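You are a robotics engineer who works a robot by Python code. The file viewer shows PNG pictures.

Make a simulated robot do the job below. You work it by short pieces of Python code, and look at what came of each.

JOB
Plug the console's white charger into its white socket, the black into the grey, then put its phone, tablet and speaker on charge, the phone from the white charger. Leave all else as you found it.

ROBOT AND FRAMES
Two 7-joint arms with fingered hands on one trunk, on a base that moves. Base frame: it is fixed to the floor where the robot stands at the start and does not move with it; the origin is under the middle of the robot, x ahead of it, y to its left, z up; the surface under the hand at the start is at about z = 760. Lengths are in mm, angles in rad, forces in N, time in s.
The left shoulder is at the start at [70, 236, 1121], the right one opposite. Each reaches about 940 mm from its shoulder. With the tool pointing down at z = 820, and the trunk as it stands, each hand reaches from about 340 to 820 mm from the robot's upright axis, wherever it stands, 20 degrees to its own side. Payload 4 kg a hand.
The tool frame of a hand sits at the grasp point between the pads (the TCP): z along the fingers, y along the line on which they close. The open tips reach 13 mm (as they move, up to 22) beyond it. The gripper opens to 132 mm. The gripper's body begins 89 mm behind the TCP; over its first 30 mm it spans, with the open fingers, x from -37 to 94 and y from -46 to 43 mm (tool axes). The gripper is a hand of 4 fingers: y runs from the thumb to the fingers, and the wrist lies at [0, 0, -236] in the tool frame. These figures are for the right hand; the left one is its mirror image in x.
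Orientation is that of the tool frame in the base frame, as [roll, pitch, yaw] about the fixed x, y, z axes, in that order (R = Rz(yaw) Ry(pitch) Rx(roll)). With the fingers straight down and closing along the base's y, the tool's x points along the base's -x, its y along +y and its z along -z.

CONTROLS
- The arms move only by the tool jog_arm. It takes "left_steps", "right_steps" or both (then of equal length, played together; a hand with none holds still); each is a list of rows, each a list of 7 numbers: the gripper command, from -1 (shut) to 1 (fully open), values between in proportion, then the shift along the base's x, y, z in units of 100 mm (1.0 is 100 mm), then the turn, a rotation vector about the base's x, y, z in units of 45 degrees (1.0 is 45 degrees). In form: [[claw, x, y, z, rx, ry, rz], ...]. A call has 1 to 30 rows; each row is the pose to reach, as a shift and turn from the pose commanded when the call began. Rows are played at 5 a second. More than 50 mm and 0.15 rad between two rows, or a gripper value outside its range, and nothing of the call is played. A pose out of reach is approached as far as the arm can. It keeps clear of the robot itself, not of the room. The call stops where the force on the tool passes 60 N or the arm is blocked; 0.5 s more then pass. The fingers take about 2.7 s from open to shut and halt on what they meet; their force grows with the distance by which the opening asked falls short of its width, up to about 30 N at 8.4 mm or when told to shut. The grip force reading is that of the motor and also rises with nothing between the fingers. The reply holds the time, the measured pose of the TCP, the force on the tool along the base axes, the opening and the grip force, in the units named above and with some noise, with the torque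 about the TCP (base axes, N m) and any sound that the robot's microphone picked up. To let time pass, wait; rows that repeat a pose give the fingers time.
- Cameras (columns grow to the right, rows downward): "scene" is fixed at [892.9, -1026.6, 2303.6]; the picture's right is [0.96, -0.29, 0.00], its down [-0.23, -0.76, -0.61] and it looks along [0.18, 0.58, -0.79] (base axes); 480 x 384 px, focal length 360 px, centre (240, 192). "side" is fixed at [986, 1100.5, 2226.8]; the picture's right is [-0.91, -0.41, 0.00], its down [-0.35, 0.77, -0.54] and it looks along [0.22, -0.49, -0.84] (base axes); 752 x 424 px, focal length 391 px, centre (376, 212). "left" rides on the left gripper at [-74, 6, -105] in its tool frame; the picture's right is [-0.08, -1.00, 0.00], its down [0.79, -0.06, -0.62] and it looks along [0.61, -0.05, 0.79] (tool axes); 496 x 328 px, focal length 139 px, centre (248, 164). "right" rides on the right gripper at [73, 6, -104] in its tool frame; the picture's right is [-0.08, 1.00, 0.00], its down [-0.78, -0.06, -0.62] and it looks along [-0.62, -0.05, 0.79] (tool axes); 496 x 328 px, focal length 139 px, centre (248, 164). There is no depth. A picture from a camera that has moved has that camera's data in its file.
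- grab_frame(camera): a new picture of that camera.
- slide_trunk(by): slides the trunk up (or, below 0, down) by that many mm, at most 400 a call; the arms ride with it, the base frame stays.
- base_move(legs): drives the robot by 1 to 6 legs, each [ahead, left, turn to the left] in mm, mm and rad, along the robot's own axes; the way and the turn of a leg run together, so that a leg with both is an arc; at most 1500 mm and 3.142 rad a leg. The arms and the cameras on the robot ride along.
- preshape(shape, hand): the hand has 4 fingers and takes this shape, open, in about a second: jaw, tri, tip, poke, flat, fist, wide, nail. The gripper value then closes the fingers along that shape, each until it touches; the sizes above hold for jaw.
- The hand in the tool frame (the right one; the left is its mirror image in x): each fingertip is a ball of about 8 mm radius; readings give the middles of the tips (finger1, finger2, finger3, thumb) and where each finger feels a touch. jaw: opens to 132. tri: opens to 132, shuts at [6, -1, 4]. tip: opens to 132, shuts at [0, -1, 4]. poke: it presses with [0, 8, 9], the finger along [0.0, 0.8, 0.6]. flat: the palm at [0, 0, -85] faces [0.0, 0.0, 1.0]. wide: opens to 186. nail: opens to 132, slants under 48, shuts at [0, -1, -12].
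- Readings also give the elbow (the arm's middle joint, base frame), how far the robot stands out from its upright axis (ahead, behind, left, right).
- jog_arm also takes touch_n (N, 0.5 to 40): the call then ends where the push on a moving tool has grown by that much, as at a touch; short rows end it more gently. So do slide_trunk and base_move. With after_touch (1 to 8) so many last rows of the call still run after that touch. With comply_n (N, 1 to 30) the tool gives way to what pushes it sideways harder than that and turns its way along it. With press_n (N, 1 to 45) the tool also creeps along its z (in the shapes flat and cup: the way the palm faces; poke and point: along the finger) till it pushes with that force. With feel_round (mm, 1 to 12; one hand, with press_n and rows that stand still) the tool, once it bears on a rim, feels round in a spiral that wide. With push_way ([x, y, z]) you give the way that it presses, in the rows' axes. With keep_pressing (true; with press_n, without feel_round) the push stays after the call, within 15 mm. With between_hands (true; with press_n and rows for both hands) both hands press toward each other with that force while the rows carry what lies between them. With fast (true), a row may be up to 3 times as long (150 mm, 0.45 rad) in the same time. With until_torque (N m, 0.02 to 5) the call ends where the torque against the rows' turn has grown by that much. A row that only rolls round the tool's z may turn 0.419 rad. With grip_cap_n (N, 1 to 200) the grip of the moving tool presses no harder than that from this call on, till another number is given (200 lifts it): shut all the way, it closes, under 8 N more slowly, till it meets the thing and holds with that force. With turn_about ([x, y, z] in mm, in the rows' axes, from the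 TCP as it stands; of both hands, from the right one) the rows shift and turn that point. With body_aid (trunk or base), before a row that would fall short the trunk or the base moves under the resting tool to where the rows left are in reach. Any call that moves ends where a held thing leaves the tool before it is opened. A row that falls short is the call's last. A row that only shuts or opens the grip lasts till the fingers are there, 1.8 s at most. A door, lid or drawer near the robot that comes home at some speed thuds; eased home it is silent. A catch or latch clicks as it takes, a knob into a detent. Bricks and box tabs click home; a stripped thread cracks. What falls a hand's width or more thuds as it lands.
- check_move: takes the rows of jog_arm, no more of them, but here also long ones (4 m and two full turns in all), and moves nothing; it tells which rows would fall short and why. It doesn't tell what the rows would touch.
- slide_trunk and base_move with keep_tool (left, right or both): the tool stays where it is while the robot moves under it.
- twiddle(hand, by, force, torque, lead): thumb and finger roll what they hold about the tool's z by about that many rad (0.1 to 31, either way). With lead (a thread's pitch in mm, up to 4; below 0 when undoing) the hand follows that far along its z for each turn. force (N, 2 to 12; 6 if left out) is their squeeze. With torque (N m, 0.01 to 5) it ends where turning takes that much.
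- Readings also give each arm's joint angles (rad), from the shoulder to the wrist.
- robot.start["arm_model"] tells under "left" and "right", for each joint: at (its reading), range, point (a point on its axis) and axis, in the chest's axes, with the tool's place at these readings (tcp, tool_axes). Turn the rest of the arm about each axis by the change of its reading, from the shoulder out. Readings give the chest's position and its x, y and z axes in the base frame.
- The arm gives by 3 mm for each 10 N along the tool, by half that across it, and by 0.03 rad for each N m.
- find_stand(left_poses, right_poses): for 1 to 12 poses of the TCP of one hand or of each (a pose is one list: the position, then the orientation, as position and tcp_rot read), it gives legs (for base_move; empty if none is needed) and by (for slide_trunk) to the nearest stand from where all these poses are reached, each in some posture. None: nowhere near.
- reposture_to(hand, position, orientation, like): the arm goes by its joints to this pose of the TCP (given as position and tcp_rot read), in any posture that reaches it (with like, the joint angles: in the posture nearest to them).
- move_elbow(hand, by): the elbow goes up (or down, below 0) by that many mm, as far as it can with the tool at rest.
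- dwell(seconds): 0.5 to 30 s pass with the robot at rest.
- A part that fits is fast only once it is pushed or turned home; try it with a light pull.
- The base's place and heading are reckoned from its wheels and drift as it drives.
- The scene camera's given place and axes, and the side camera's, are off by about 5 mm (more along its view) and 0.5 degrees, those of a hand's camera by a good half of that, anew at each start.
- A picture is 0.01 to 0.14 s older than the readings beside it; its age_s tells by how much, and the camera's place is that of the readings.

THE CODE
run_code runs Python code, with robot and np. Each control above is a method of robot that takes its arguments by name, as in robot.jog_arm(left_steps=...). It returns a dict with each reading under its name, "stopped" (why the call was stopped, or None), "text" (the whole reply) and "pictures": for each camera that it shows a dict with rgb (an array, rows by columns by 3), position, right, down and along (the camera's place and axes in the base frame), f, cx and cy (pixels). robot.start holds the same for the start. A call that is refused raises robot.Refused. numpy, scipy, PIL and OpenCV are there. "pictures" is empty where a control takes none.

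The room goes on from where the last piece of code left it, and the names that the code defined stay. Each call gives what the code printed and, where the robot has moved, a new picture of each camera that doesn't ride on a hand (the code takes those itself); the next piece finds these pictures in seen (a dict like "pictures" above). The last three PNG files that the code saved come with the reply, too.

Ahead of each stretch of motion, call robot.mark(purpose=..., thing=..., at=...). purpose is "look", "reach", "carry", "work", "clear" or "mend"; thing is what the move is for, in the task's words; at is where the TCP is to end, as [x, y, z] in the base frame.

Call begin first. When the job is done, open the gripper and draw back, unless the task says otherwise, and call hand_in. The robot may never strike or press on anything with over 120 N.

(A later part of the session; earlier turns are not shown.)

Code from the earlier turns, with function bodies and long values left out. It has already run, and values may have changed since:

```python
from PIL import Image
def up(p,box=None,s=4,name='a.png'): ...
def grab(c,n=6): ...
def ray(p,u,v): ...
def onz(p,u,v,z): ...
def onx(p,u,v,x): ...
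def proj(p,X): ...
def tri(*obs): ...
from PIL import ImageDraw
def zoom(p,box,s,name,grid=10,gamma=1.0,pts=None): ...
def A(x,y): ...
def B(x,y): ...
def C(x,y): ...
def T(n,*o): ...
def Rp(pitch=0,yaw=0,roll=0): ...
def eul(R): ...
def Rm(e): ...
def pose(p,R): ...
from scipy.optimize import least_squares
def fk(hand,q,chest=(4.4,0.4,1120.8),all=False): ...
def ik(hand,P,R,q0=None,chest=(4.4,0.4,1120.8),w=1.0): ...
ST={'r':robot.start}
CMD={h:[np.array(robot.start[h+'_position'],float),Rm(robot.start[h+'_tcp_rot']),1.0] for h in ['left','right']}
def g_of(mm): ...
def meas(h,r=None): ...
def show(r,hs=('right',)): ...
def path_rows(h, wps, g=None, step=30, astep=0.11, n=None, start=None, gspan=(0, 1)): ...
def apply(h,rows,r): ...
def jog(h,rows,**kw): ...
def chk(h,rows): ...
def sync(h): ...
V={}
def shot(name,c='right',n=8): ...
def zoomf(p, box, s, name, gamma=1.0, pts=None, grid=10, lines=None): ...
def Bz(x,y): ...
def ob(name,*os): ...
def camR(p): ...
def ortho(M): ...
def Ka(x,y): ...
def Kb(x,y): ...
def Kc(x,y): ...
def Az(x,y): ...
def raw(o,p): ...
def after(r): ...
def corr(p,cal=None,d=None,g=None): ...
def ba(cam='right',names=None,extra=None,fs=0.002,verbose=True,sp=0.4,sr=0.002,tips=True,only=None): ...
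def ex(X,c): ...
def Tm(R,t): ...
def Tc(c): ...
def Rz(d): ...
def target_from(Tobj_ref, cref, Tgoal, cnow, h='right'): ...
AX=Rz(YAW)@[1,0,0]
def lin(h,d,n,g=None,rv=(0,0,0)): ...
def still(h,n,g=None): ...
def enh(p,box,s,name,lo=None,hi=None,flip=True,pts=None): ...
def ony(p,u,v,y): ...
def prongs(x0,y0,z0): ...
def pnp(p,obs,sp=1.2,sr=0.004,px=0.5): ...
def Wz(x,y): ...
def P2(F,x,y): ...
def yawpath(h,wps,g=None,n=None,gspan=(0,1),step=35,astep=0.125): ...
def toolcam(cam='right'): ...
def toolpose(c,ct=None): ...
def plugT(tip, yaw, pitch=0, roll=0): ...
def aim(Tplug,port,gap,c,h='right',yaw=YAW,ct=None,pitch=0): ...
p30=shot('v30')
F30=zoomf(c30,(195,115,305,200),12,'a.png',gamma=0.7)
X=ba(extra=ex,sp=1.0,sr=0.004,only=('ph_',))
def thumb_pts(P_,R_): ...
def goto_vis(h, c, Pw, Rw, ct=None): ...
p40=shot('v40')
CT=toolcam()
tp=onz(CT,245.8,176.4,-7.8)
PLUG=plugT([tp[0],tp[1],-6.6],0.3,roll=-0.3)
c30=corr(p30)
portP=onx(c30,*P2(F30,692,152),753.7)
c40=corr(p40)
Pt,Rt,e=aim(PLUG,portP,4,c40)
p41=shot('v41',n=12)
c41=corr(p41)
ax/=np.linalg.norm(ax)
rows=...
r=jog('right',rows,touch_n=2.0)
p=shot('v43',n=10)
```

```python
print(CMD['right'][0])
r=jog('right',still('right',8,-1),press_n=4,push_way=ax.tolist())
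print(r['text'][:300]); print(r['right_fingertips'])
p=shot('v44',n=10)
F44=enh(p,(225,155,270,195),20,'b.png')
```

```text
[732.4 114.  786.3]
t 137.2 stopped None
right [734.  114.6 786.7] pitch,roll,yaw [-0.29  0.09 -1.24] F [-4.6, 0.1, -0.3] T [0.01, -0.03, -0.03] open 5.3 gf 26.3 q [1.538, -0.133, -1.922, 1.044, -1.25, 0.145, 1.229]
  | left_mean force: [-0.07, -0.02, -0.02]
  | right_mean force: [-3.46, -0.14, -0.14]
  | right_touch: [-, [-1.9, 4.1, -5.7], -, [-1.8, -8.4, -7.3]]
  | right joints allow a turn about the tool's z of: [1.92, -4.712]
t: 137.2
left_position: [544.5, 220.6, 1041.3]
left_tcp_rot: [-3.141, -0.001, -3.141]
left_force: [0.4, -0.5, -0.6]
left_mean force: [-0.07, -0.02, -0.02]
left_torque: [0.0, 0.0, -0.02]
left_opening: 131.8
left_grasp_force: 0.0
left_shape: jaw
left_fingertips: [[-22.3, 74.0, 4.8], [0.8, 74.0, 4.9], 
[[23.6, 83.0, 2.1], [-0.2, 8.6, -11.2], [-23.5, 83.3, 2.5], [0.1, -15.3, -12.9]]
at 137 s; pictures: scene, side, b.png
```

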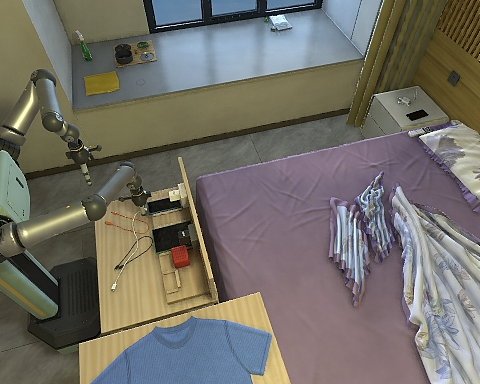

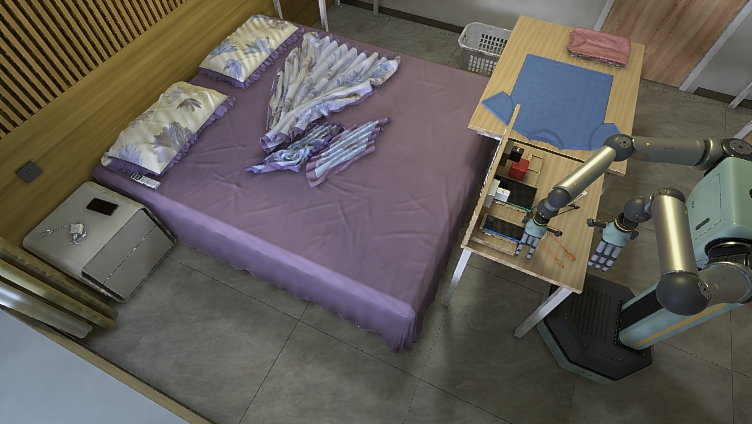

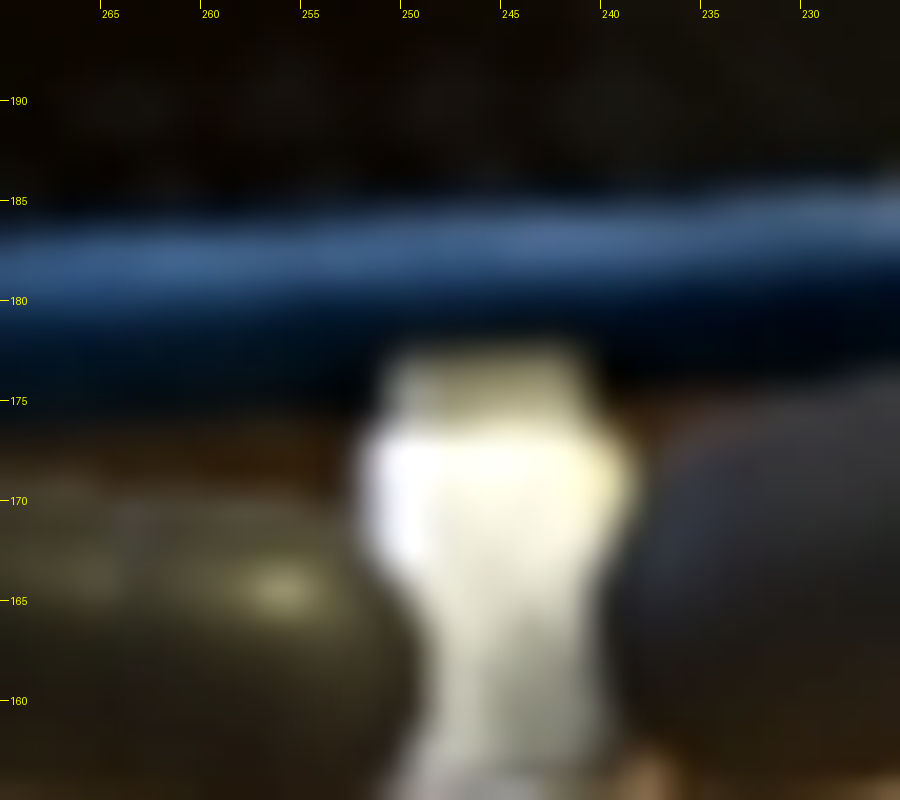

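```python
import cv2
from scipy import ndimage as ndi
def reg(pa,pb,boxes,mode='t',init=(0,0)):
    # shift (and scale) such that pb(x+d)=pa(x) in the boxes
    A=np.sqrt(pa['rgb'].astype(float)); B=np.sqrt(pb['rgb'].astype(float))
    uu=[];vv=[]
    for b in boxes:
        u,v=np.meshgrid(np.arange(b[0],b[2]),np.arange(b[1],b[3])); uu.append(u.ravel()); vv.append(v.ravel())
    u=np.concatenate(uu); v=np.concatenate(vv); uc,vc=u.mean(),v.mean()
    def w(x,u,v):
        s=x[3] if mode=='s' else 0; t=x[4] if mode=='s' else 0
        return u+x[0]+s*(u-uc)-t*(v-vc), v+x[1]+s*(v-vc)+t*(u-uc)
    def f(x):
        u2,v2=w(x,u,v)
        return np.concatenate([ndi.map_coordinates(B[...,k],[v2,u2],order=3,mode='nearest')*(1+x[2])-A[v,u,k] for k in range(3)])
    s=least_squares(f,np.r_[init,0,0,0],loss='soft_l1',f_scale=0.3,diff_step=None,x_scale=[1,1,0.1,0.01,0.01])
    return s.x,(lambda u,v:np.array(w(s.x,u-0.5,v-0.5))+0.5)
for k in ['v43','v44']:
    x,W=reg(V['v42'],V[k],[(272,180,290,200),(208,186,226,200),(226,183,272,192)],'s',(0,-1.5)); print(k,x.round(3),W(247.4,178.4))
np.set_printoptions(linewidth=250)
for k in ['v38','v39','v40','v41','v42']:
    if k in V: print(k,V[k]['P'])
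a=V['v42']['rgb'].astype(int)
print(a[172:186,238:257,2]); print(a[172:186,238:257,0])
```

```text
v43 [-1.455e+00 -1.884e+00 -5.000e-03  1.000e-02  1.000e-03] [245.90212183 176.39336481]
v44 [-1.535e+00 -2.174e+00  1.100e-02  1.400e-02 -1.000e-03] [245.79189187 176.07467574]
v38 [683.4 132.  758.1]
v39 [683.9 132.4 756.2]
v40 [683.4 131.9 774.9]
v41 [730.3 113.  787. ]
v42 [730.3 113.  787. ]
[[ 41  70 110 141 148 148 151 150 143 139 139 143 139 100  48  25  22  22  21]
 [ 23  37  68  95 102 103 104 103  99  98  99  96  78  47  24  18  18  20  20]
 [ 16  16  27  47  62  65  65  65  65  67  71  69  46  25  20  19  19  21  22]
 [ 18  16  18  34  52  55  54  54  54  56  59  54  38  25  24  23  23  25  26]
 [ 24  23  21  27  38  41  41  41  40  40  41  36  28  26  27  26  25  26  26]
 [ 26  25  22  22  26  26  25  24  22  21  21  18  17  20  25  26  26  26  26]
 [ 27  26  24  25  23  18  13  13  13  13  12  14  15  20  26  26  28  28  28]
 [ 31  31  30  29  26  22  19  19  19  20  21  23  25  27  29  29  30  31  30]
 [ 36  36  35  33  32  31  30  30  30  29  29  30  31  32  32  33  33  34  35]
 [ 42  41  41  39  38  38  37  38  38  38  39  39  39  40  41  42  43  44  46]
 [ 51  51  50  48  47  48  48  49  50  52  54  54  54  56  57  58  59  59  60]
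 [ 65  64  64  63  63  64  66  68  70  72  74  74  74  74  73  73  74  74  75]
 [ 80  80  80  80  79  80  82  84  88  90  92  93  92  90  86  86  85  84  83]
 [ 86  85  85  84  83  82  83  86  87  90  91  92  91  87  85  84  83  79  76]]
[[ 69  98 133 157 160 158 160 160 152 147 144 144 139 104  61  48  51  55  55]
 [ 52  64  90 111 115 115 116 114 110 108 107 102  84  58  43  44  47  51  53]
 [ 45  42  48  64  77  79  77  78  77  78  81  78  58  41  40  43  44  48  50]
 [ 44  39  37  50  67  69  67  66  66  67  69  65  50  41  41  40  40  42  44]
 [ 40  37  33  38  49  52  53  52  50  50  51  46  40  38  36  33  30  29  30]
 [ 28  26  24  25  31  34  34  34  32  30  29  28  26  29  30  25  20  20  19]
 [ 18  17  17  20  23  22  20  20  20  19  19  21  22  26  27  21  17  16  15]
 [ 15  16  16  18  21  20  20  21  20  21  22  24  26  27  25  19  15  14  13]
 [ 16  16  16  17  19  22  23  23  21  20  19  21  22  21  19  16  14  14  13]
 [ 17  17  17  17  17  20  19  19  18  17  18  17  17  18  18  17  17  17  18]
 [ 22  21  21  20  20  20  21  21  21  22  22  22  22  23  24  25  25  25  25]
 [ 29  29  29  29  29  30  32  32  33  35  35  35  35  34  33  34  34  34  35]
 [ 40  41  42  42  42  43  45  46  48  50  50  50  50  48  45  44  44  43  43]
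 [ 47  47  48  48  47  47  49  51  51  53  53  54  54  50  48  49  48  44  42]]
at 137 s; pictures: none, as the robot has not moved
```

```python
for a_,b_ in [('v42','v43'),('v43','v44')]:
    for nm,bx in [('tablet',[(60,176,130,200)]),('shelf',[(288,186,298,232),(203,190,212,232)]),('phone',[(272,180,287,200),(210,186,226,200),(226,181,272,192)]),('plug',[(240,158,252,178)]),('orange',[(130,130,210,160)]),('thumb',[(200,150,236,174)])]:
        x,W=reg(V[a_],V[b_],bx,'t',(0,-0.5)); print(a_,b_,nm,x[:2].round(2))
print(V['v43']['P'],V['v44']['P'],V['v43']['position'],V['v44']['position'])
```

```text
v42 v43 tablet [-2.71 -1.77]
v42 v43 shelf [ 0.2  -1.55]
v42 v43 phone [-1.23 -1.92]
v42 v43 plug [-0.11  0.7 ]
v42 v43 orange [-1.94 -1.94]
v42 v43 thumb [-0.1  -0.04]
v43 v44 tablet [-0.11 -0.29]
v43 v44 shelf [ 0.03 -0.18]
v43 v44 phone [-0.01 -0.28]
v43 v44 plug [-0.09  0.  ]
v43 v44 orange [ 0.13 -0.36]
v43 v44 thumb [-0.03  0.02]
[732.4 114.  786.3] [734.  114.6 786.7] [660.4 120.5 891.5] [661.4 120.7 890.2]
at 137 s; pictures: none, as the robot has not moved
```

```python
for k in ['v41','v42','v43','v44']:
    a=V[k]['rgb'].astype(float)
    print(k,'G tip ',a[170:190,243:249,1].mean(1).round(0))
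    print(k,'B tip ',a[170:190,243:249,2].mean(1).round(0))
    print(k,'B side',((a[170:190,232:238,2].mean(1)+a[170:190,255:261,2].mean(1))/2).round(0))
    print(k,'R side',((a[170:190,232:238,0].mean(1)+a[170:190,255:261,0].mean(1))/2).round(0))
print([ (k,V[k]['P'].round(0)) for k in V if k.startswith('v')][-22:])
```

```text
v41 G tip  [163. 167. 154. 111.  77.  66.  50.  30.  18.  20.  25.  27.  35.  50.  66.  68.  46.  24.  20.  21.]
v41 B tip  [155. 160. 146. 102.  67.  56.  41.  24.  14.  20.  31.  38.  50.  70.  87.  87.  60.  30.  20.  18.]
v41 B side [38. 34. 32. 28. 25. 25. 26. 27. 29. 31. 35. 43. 55. 70. 81. 81. 64. 38. 22. 17.]
v41 R side [50. 51. 52. 52. 49. 44. 36. 26. 18. 15. 15. 17. 23. 32. 41. 44. 38. 25. 19. 20.]
v42 G tip  [161. 165. 152. 110.  76.  65.  49.  30.  18.  20.  25.  27.  34.  50.  66.  67.  46.  24.  20.  20.]
v42 B tip  [153. 158. 145. 101.  66.  55.  41.  23.  14.  20.  30.  38.  50.  69.  86.  86.  60.  30.  20.  19.]
v42 B side [37. 34. 31. 28. 24. 24. 26. 27. 28. 30. 35. 42. 54. 69. 80. 80. 64. 38. 21. 17.]
v42 R side [49. 50. 51. 51. 48. 44. 35. 25. 18. 14. 14. 17. 22. 31. 40. 43. 37. 24. 18. 20.]
v43 G tip  [163. 170. 168. 142. 116. 102.  84.  51.  24.  24.  35.  55.  72.  73.  48.  24.  19.  19.  19.  20.]
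v43 B tip  [154. 160. 156. 127.  97.  83.  69.  44.  26.  34.  53.  78.  98.  96.  65.  31.  20.  16.  16.  17.]
v43 B side [38. 32. 30. 29. 26. 22. 22. 24. 28. 36. 50. 69. 82. 79. 62. 37. 19. 15. 16. 16.]
v43 R side [47. 44. 45. 43. 34. 23. 15. 12. 11. 13. 20. 31. 41. 42. 36. 24. 18. 19. 21. 22.]
v44 G tip  [158. 165. 163. 138. 111.  95.  75.  45.  23.  25.  37.  54.  66.  65.  42.  23.  19.  18.  18.  19.]
v44 B tip  [149. 155. 152. 123.  93.  78.  61.  39.  27.  37.  55.  76.  89.  85.  56.  28.  18.  16.  15.  16.]
v44 B side [36. 30. 30. 29. 25. 21. 21. 25. 30. 40. 56. 74. 82. 71. 47. 27. 16. 14. 15. 16.]
v44 R side [44. 41. 42. 39. 30. 20. 13. 11. 11. 14. 23. 35. 43. 39. 28. 20. 18. 19. 20. 21.]
[('v23', array([ 544., -302.,  757.])), ('v24', array([ 544., -302.,  757.])), ('v25', array([ 545., -304.,  792.])), ('v26', array([699., 114., 801.])), ('v27', array([731., 112., 786.])), ('v28', array([734., 113., 787.])), ('v29', array([743., 113., 788.])), ('v30', array([731., 113., 773.])), ('v31', array([731., 113., 773.])), ('v32', array([709., 124., 778.])), ('v33', array([704., 130., 757.])), ('v34', array([704., 130., 758.])), ('v35', array([683., 130., 755.])), ('v36', array([682., 134., 758.])), ('v37', array([683., 132., 777.])), ('v38', array([683., 132., 758.])), ('v39', array([684., 132., 756.])), ('v40', array([683., 132., 775.])), ('v41', array([730., 113., 787.])), ('v42', array([730., 113., 787.])), ('v43', array([732., 114., 786.])), ('v44', array([734., 115., 787.]))]
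at 137 s; pictures: none, as the robot has not moved
```

```python
r=jog('right',still('right',9,-1),press_n=9,push_way=ax.tolist())
print(r['text'][:200]); print([l for l in r['text'].split('\n') if 'heard' in l or 'sound' in l]); print(r['right_fingertips'])
p=shot('v45',n=10)
F45=enh(p,(225,155,270,195),20,'b.png')
for nm,bx in [('tablet',[(60,176,130,200)]),('phone',[(272,180,287,200),(210,186,226,200),(226,181,272,192)]),('plug',[(240,158,252,174)])]:
    x,W=reg(V['v44'],V['v45'],bx,'t',(0,-0.5)); print(nm,x[:2].round(2))
```

```text
t 139.2 stopped None
right [733.9 113.6 785. ] pitch,roll,yaw [-0.34  0.09 -1.24] F [-8.3, -1.4, 0.5] T [0.04, -0.12, -0.04] open 5.2 gf 25.9 q [1.536, -0.141, -1.925, 1.023, -1.25, 0.152, 1.215]
  | left_mean force: [-0.11, 0.06, -0.16]
  | right_mean force: [-7.29, -0.62, 0.48]
  | right_touch: [-, [-1.6, 4.4, -5.3], [-29.1, 82.7, -0.4], [-1.7, -9.0, -7.5]]
  | right joints allow a turn about the tool's z of: [1.92, -4.712]
t: 139.2
left_position: [544.2, 220.5, 1041.5]
left_tcp_rot: [-3.141, -0.001, 3.141]
left_force: [0.0, 0.1, 0.0]
left_mean force: [-0.11, 0.06, -0.16]
left_torque: [0.01, 0.0, -0.02]
left_opening: 131
[]
[[23.6, 83.0, 2.1], [-0.2, 8.6, -11.2], [-23.5, 83.3, 2.5], [0.1, -15.3, -12.9]]
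tablet [-2.02 -1.06]
phone [-0.28 -0.77]
plug [-0.14  0.  ]
at 139 s; pictures: scene, side, b.png
```

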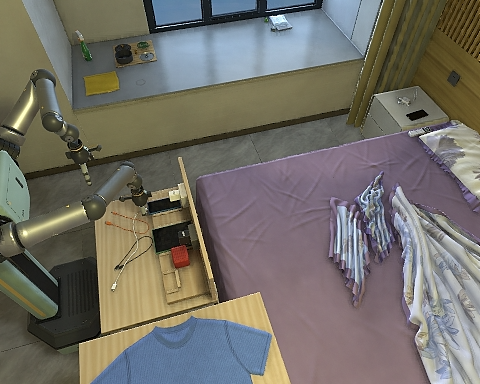

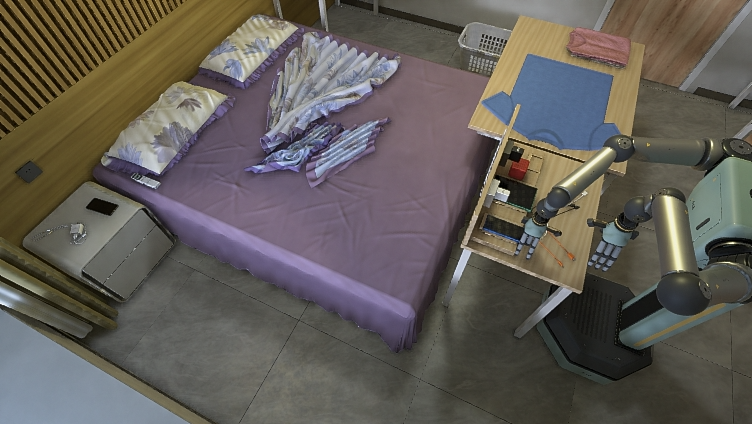

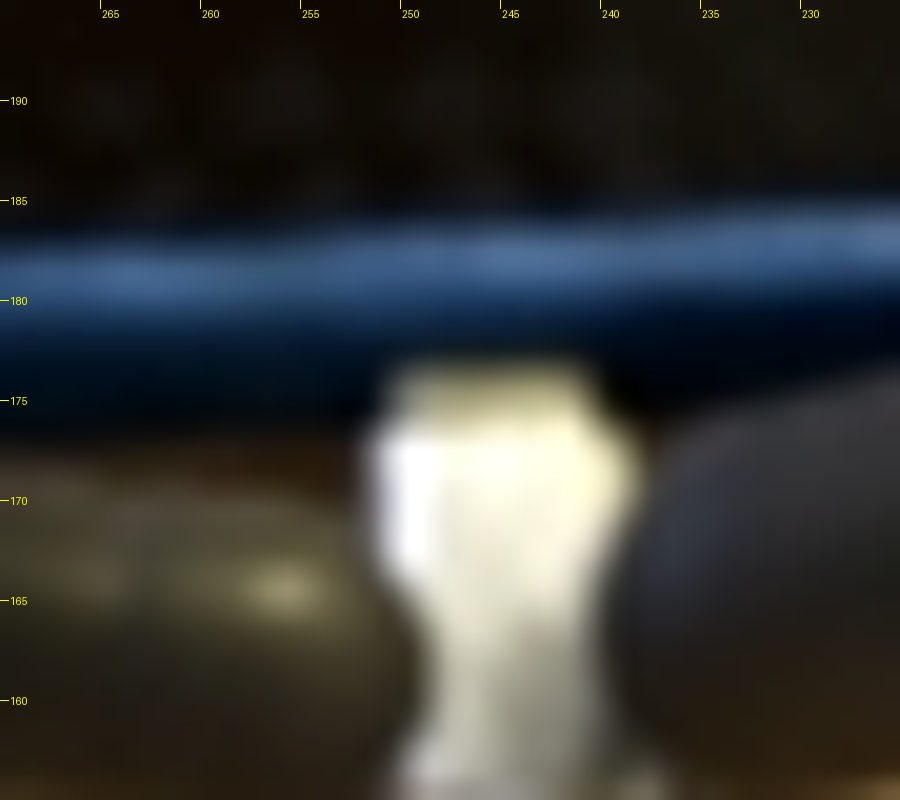

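```python
rows=lin('right',[0,0,0],6,-1,rv=(0,0,3.0)); rows+= [rows[-1]]*5
r=jog('right',rows,press_n=13,push_way=ax.tolist(),turn_about=[10,-4,7])
print(r['text'][:200]); print([l for l in r['text'].split('\n') if 'heard' in l or 'sound' in l]); print(r['right_fingertips'])
p=shot('v46',n=10)
F46=enh(p,(225,155,270,195),20,'b.png')
for nm,bx in [('phone',[(272,180,287,200),(210,186,226,200),(226,181,272,192)]),('plug',[(240,158,252,174)])]:
    x,W=reg(V['v45'],V['v46'],bx,'s' if nm=='phone' else 't',(0,-2 if nm=='phone' else 0)); print(nm,x.round(2))
```

```text
t 141.7 stopped None
right [739.  113.2 787.6] pitch,roll,yaw [-0.23  0.15  1.64] F [-13.4, -1.5, 1.3] T [0.02, -0.08, -0.01] open 5.1 gf 26.5 q [1.539, -0.148, -1.939, 1.002, -1.243, 0.171, 1.157]
  | left_mean force: [0.08, -0.02, -0.07]
  | right_mean force: [-11.18, -1.05, 0.95]
  | right_touch: [-, [-1.2, 2.1, -5.7], [-30.1, 81.9, -0.1], [-1.8, -9.7, -6.0]]
  | right joints allow a turn about the tool's z of: [1.92, -4.538]
t: 141.7
left_position: [546.0, 222.0, 1042.0]
left_tcp_rot: [-3.141, -0.001, -3.141]
left_force: [0.6, -0.7, 0.1]
left_mean force: [0.08, -0.02, -0.07]
left_torque: [-0.01, 0.0, 0.0]
left_opening: 13
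[]
[[23.6, 83.0, 2.1], [-0.2, 8.6, -11.2], [-23.5, 83.3, 2.5], [0.1, -15.3, -12.9]]
phone [-1.32 -2.94  0.    0.01  0.03]
plug [ 0.02 -1.65  0.11  0.    0.  ]
at 142 s; pictures: scene, side, b.png
```

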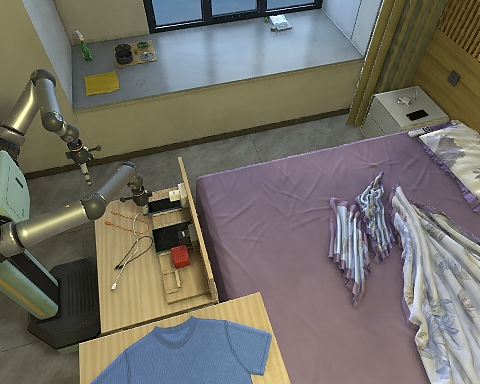

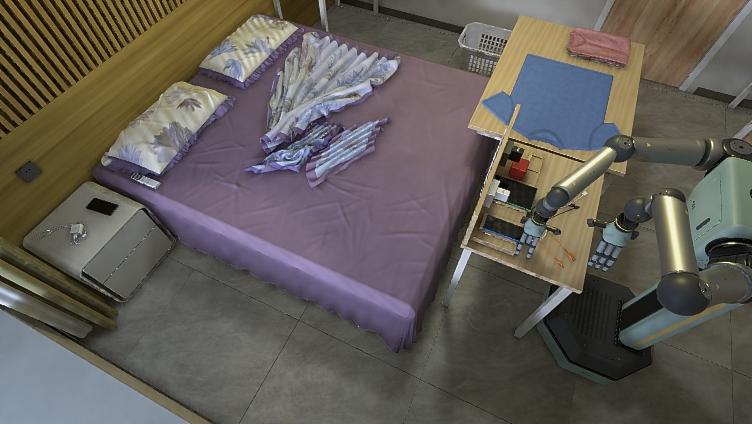

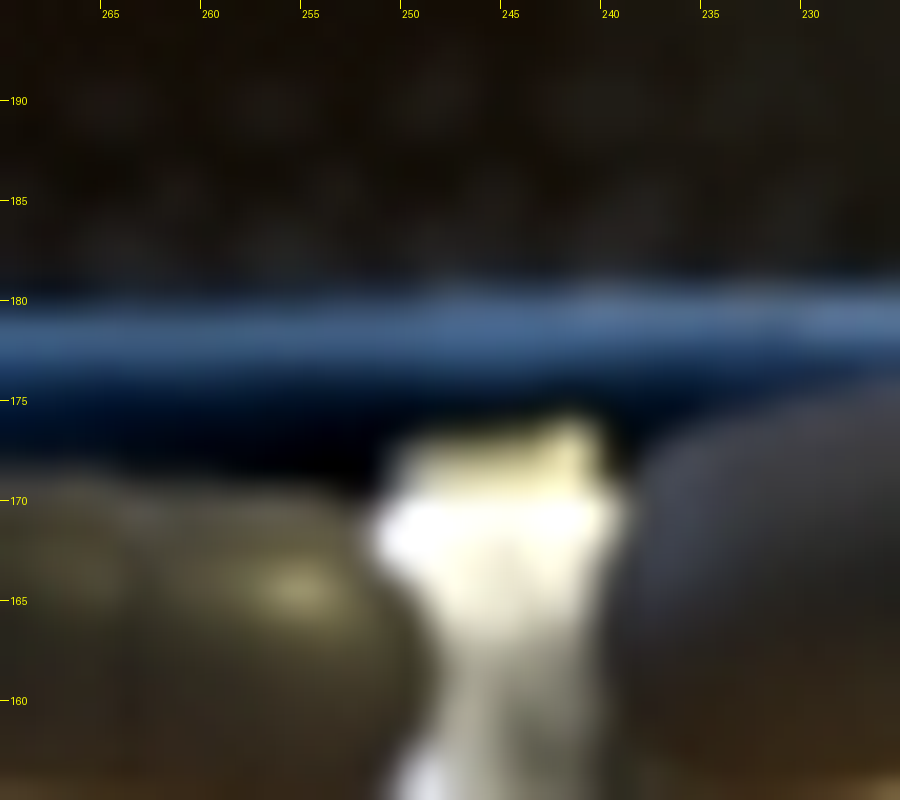

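```python
ims=[]
for k in ['v42','v43','v45','v46']:
    a=V[k]['rgb'][140:192,228:264].astype(float)
    a=np.clip((a-10)/(200-10),0,1)**0.8*255
    ims.append(Image.fromarray(a.astype(np.uint8)).resize((36*10,52*10),Image.LANCZOS).rotate(180))
W_=Image.new('RGB',(36*10*4,520))
for i,im in enumerate(ims): W_.paste(im,(360*i,0))
W_.save('a.png')
F=zoomf(V['v46'],(190,120,310,210),8,'c.png',gamma=0.8)
for k in ['v42','v45','v46']:
    print(k); print(V[k]['rgb'][166:180,237:255,1][::-1,::-1])
```

```text
v42
[[ 22  24  27  27  26  24  22  20  20  20  19  20  23  23  23  23  23  23]
 [ 23  24  26  23  20  18  17  17  18  18  17  20  24  22  20  21  23  24]
 [ 23  25  28  25  22  24  27  28  29  31  31  31  30  24  23  25  27  30]
 [ 28  30  32  32  35  43  48  48  48  50  50  49  46  34  28  31  32  34]
 [ 32  32  33  34  45  62  67  65  64  64  65  66  64  45  29  29  32  34]
 [ 33  32  30  33  53  75  79  76  75  76  76  77  74  60  41  32  33  34]
 [ 34  32  34  52  81 100 106 106 108 113 114 113 113 108  84  55  41  40]
 [ 38  37  53 100 138 144 144 146 151 158 159 157 158 154 128  90  59  48]
 [ 40  42  81 147 184 172 159 161 165 170 170 167 167 164 146 119  80  52]
 [ 41  47 102 171 198 176 157 158 162 164 163 162 163 160 147 126  85  49]
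 [ 47  54 112 181 201 175 155 156 158 158 158 159 160 159 143 112  68  43]
 [ 52  58 106 172 198 178 155 153 154 154 155 156 157 156 138  93  50  40]
 [ 56  56  86 143 179 178 159 151 151 150 151 152 152 147 123  77  42  40]
 [ 68  59  63  94 135 162 160 151 148 147 146 146 144 134 100  57  36  38]]
v45
[[ 41  42  42  43  42  41  40  38  38  37  36  37  35  34  32  30  27  24]
 [ 29  30  31  32  31  31  30  29  29  28  28  27  26  24  22  20  18  18]
 [ 22  22  22  22  23  26  28  28  28  27  28  28  27  24  19  16  15  15]
 [ 20  19  18  19  31  48  56  56  56  57  60  62  61  52  32  15  12  13]
 [ 18  17  15  19  46  76  89  91  91  94  98 102 101  88  54  19  10  11]
 [ 16  14  12  22  56  91 108 112 114 121 125 127 130 123  83  37  17  13]
 [ 18  17  20  45  91 126 135 136 141 149 152 151 155 154 120  78  44  24]
 [ 23  24  29  68 128 166 166 160 163 167 168 164 164 164 148 119  73  38]
 [ 25  25  31  69 129 169 166 160 163 167 166 161 161 162 157 138  91  50]
 [ 31  29  34  67 122 162 160 153 156 160 160 158 158 160 157 138  93  54]
 [ 45  42  43  68 121 160 157 150 153 156 156 155 157 159 152 124  78  48]
 [ 54  54  53  70 123 161 156 148 150 151 153 154 155 156 142 103  58  42]
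 [ 59  57  54  67 119 160 156 147 147 147 149 154 156 149 128  82  45  40]
 [ 72  62  55  58  98 140 151 148 146 144 146 152 153 141 107  62  37  38]]
v46
[[ 44  46  47  47  48  50  54  58  59  59  59  58  59  62  66  67  65  64]
 [ 57  57  57  57  58  59  60  62  62  62  62  62  61  62  63  62  61  60]
 [ 51  51  51  51  51  52  53  54  54  54  54  53  52  51  50  49  48  46]
 [ 34  35  35  35  36  36  38  39  39  40  40  38  36  35  34  34  33  31]
 [ 21  21  21  21  21  21  23  23  24  24  24  23  21  20  20  21  21  20]
 [ 13  13  13  12  12  12  14  15  15  17  18  19  24  29  22  15  14  14]
 [  9   8   9   8  11  18  27  30  31  35  41  46  64  78  56  22  12  15]
 [  6   6   6   9  25  47  63  68  71  75  81  87 106 120  84  30  16  26]
 [  8   6   5  10  37  72  95 103 106 109 113 117 126 128  90  41  27  39]
 [ 30  23  16  20  53  93 118 126 130 133 135 137 142 139 114  76  47  44]
 [ 50  44  38  51  94 135 147 148 150 152 152 154 158 158 144 106  63  45]
 [ 55  54  54  76 129 166 161 150 150 148 147 151 154 154 139 100  58  43]
 [ 58  57  56  77 127 160 156 146 143 139 136 143 146 140 118  77  45  42]
 [ 73  65  57  61  90 122 140 143 140 136 132 136 141 132  98  57  38  40]]
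at 142 s; pictures: a.png, c.png
```

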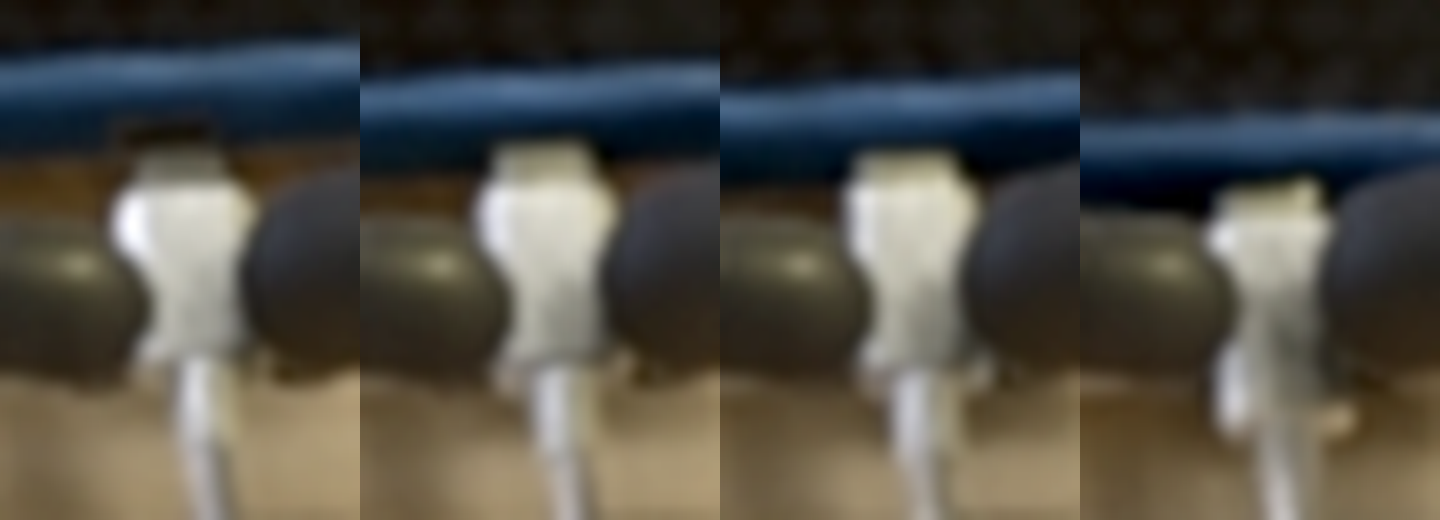

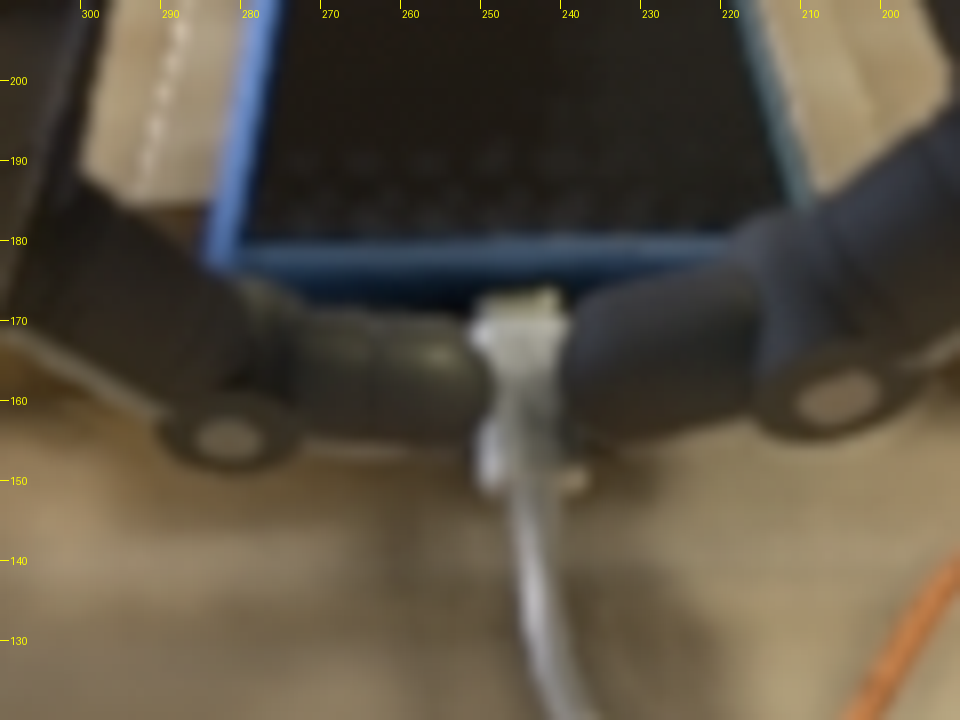

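```python
ims=[]
for k in ['v26','v27','v28','v29','v30','v31','v32','v40']:
    c=corr(V[k]); u,v=proj(c,portP); u0,v0=int(u)-15,int(v)-14
    a=V[k]['rgb'][v0:v0+30,u0:u0+30].astype(float)
    a=np.clip((a-8)/(130-8),0,1)**0.7*255
    im=Image.fromarray(a.astype(np.uint8)).resize((360,360),Image.LANCZOS).rotate(180)
    ImageDraw.Draw(im).text((4,4),f'{k} {u:.1f} {v:.1f}',fill=(255,255,0)); ims.append(im)
W_=Image.new('RGB',(360*4,720))
for i,im in enumerate(ims): W_.paste(im,(360*(i%4),360*(i//4)))
W_.save('a.png')
```

```text
at 142 s; pictures: a.png
```

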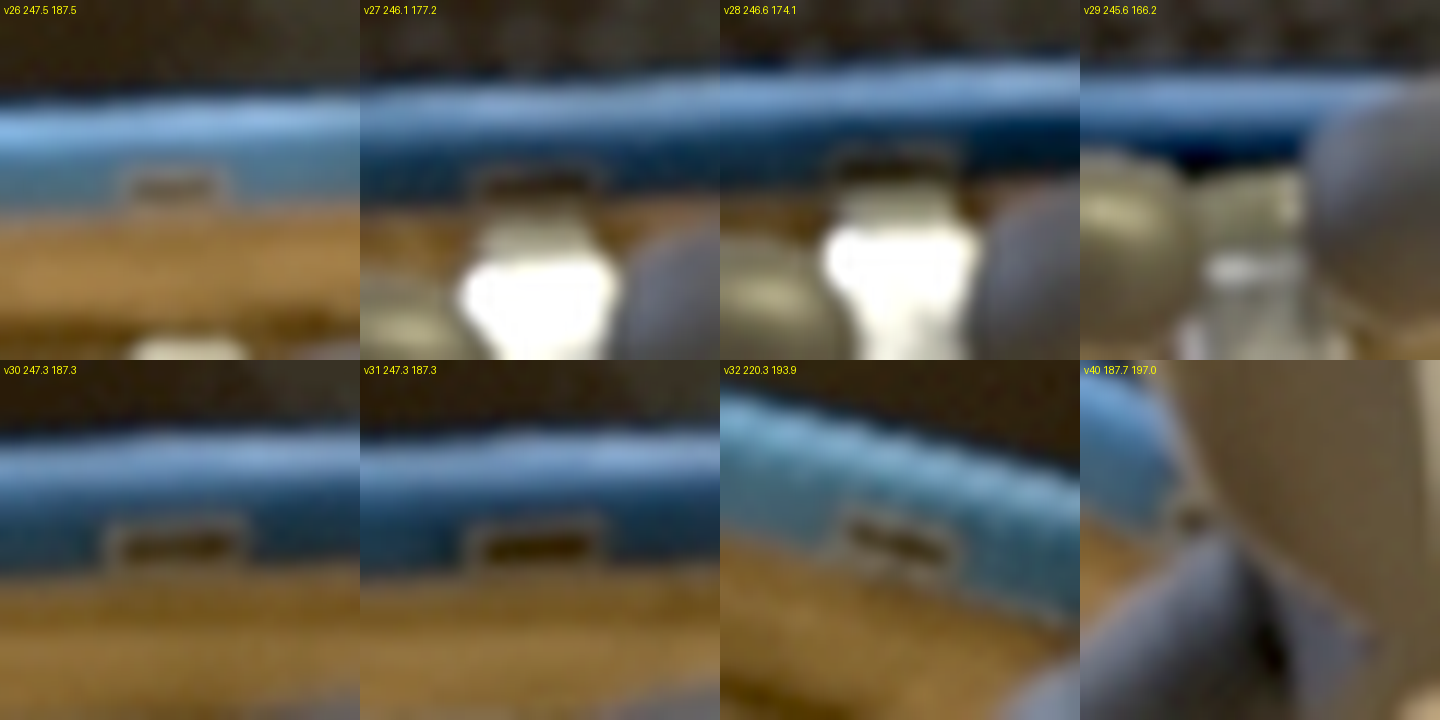

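```python
robot.mark(purpose='mend',thing="white cable's small plug: lay it down for a firmer grip",at=[702,116,759])
P,R=meas('right'); CMD['right'][0]=P+ax*4.5; CMD['right'][1]=R
rows=yawpath('right',[(P+[-8,0,0],(0,0.5,0.2)),([712,115,780],(0,-1.2,0.6)),([703,116,772],(0,-1.2,0.6))],g=-1,n=8)
r=jog('right',rows,grip_cap_n=8)
print(r['right_fingertips'])
p=shot('v47',n=6); F=zoomf(p,(190,120,310,210),8,'c.png',gamma=0.8)
```

```text
t 143.6 stopped None
right [703.2 114.5 770.3] pitch,roll,yaw [ 0.34  0.44 -1.35] F [0.4, 0.5, 1.9] T [0.02, -0.02, -0.01] open 5.5 gf 7.7 q [1.504, -0.082, -1.892, 1.196, -1.239, 0.045, 1.321]
  | right_touch: [-, [-1.2, 2.8, -5.3], -, [-0.1, -9.2, -5.0]]
  | right joints allow a turn about the tool's z of: [1.745, -4.712]
[[23.6, 83.0, 2.1], [-0.2, 8.6, -11.2], [-23.1, 78.1, 4.5], [0.4, -15.2, -12.6]]
at 144 s; pictures: scene, side, c.png
```

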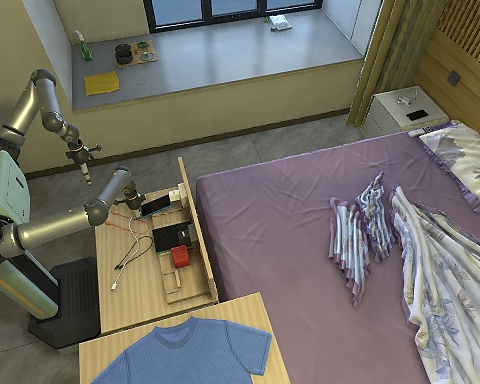

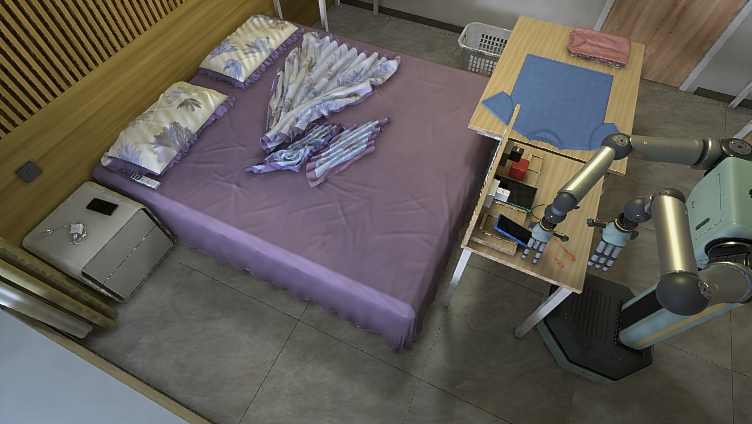

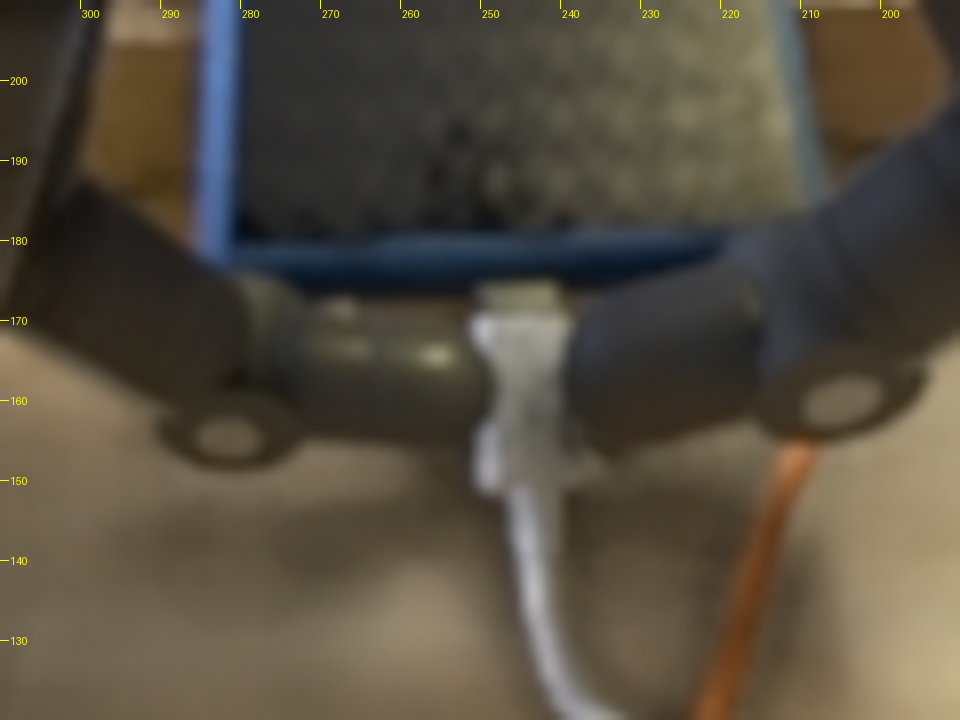

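```python
p=V['v47']
Image.fromarray(p['rgb']).rotate(180).resize((992,656),Image.BICUBIC).save('a.png')
s=grab('side',6); zoom(s,(465,170,585,280),8,'b.png')
F47=enh(p,(225,145,270,190),20,'c.png')
```

```text
at 144 s; pictures: a.png, b.png, c.png
```

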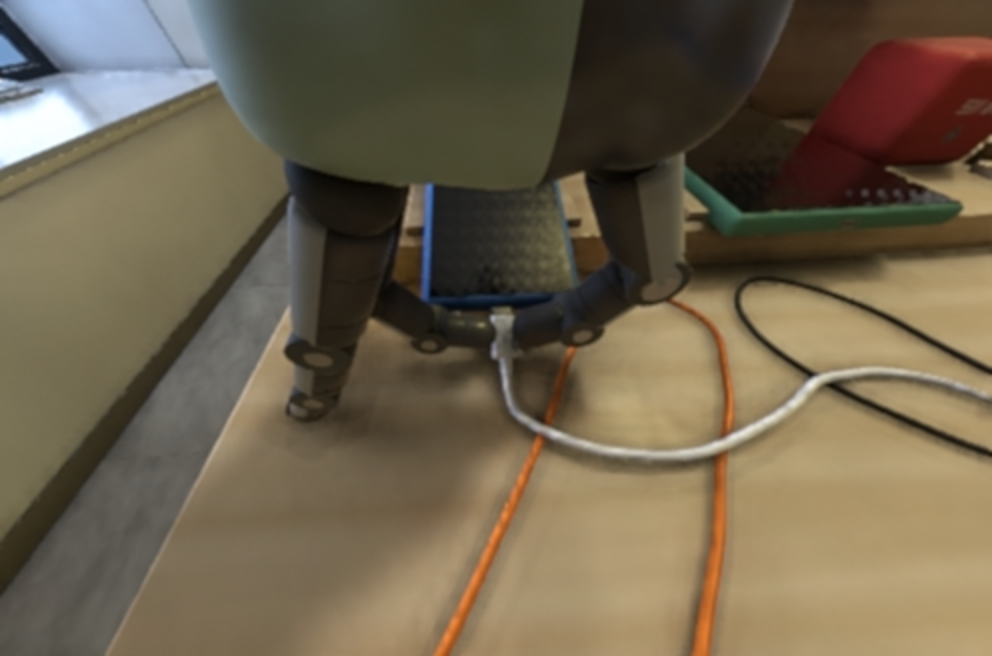

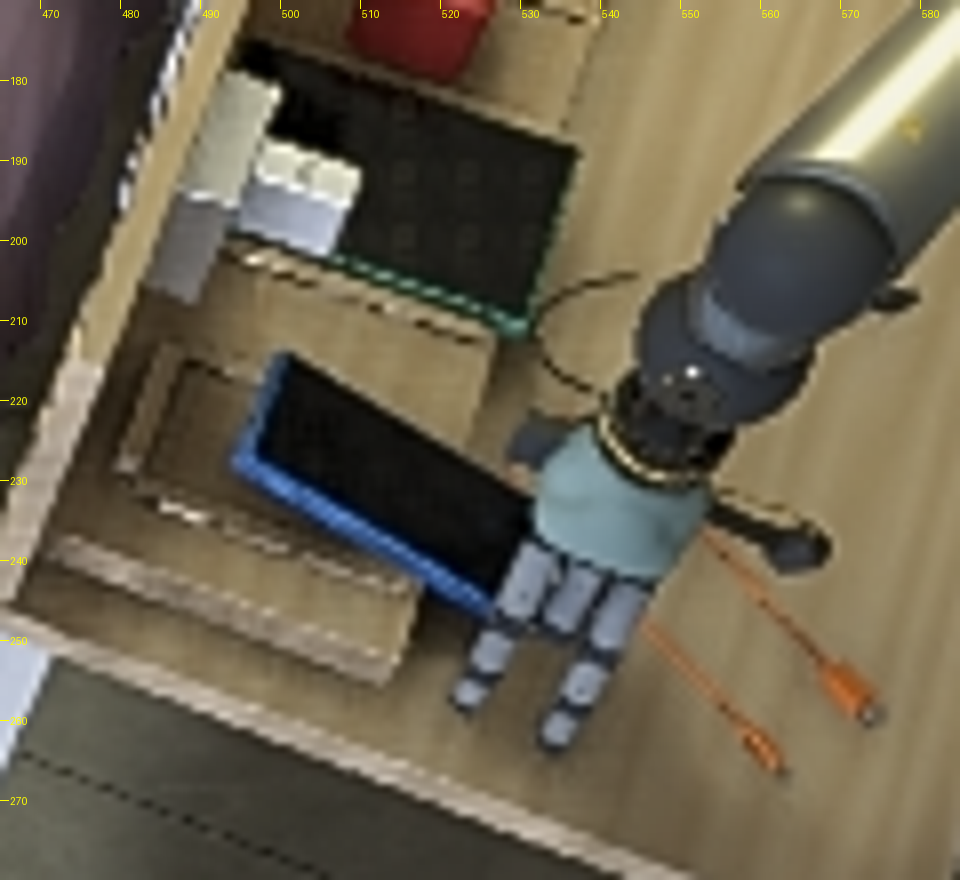

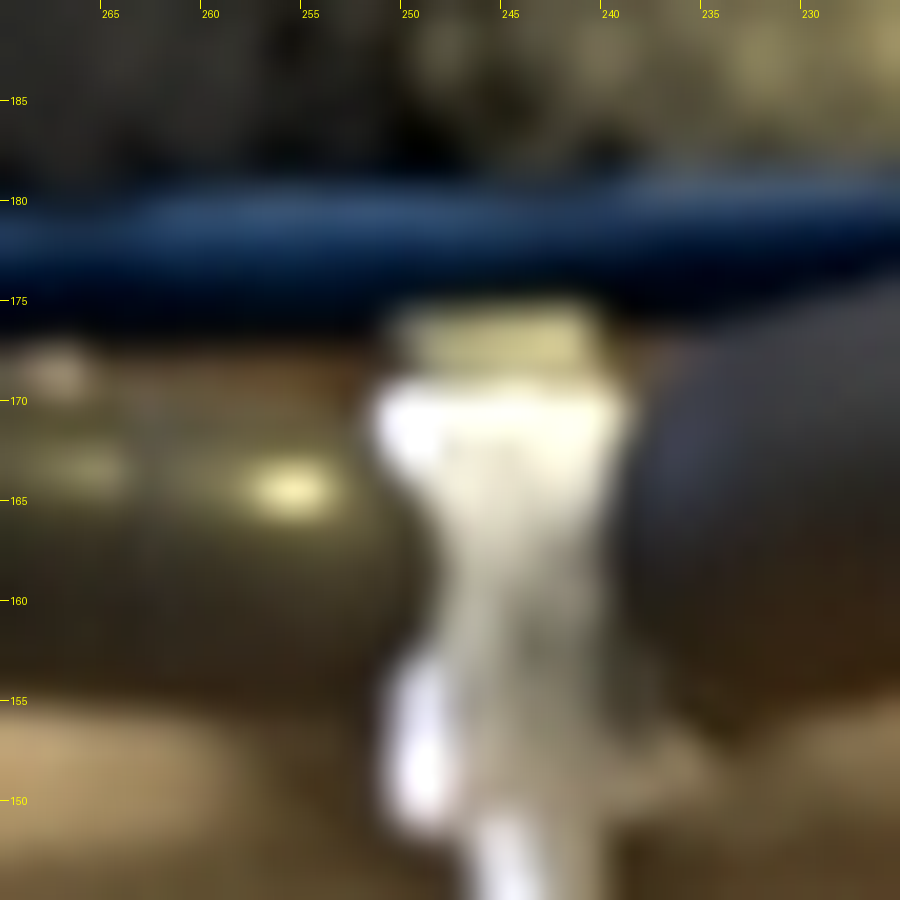

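```python
robot.mark(purpose='mend',thing="phone: settle it back in its bay",at=[735,113.5,786.5])
sync('right'); P=CMD['right'][0].copy()
rows=yawpath('right',[([704.5,114.4,778],(0.2,-1.3,0.3)),([708,114.3,785],(0,-1.3,0.1)),([714,114.1,786.3],(0,-1.3,0.1))],g=-1,n=11)
r=jog('right',rows)
print(r['right_fingertips'])
p=shot('v48',n=8); F=zoomf(p,(190,120,310,230),8,'c.png',gamma=0.8); F48=enh(p,(225,145,270,190),20,'b.png')
```

```text
t 146.0 stopped None
right [714.  116.3 787.3] pitch,roll,yaw [-0.17  0.38 -1.35] F [-0.6, 0.7, 0.2] T [-0.01, 0.0, -0.02] open 5.0 gf 7.7 q [1.566, -0.101, -1.934, 1.171, -1.223, 0.134, 1.323]
  | right_touch: [-, [-1.9, 3.2, -3.4], -, [-1.6, -8.9, -4.4]]
  | right joints allow a turn about the tool's z of: [1.745, -4.712]
[[23.6, 83.0, 2.1], [-0.2, 8.6, -11.2], [-23.1, 78.1, 4.5], [0.4, -15.2, -12.6]]
at 146 s; pictures: scene, side, c.png, b.png
```

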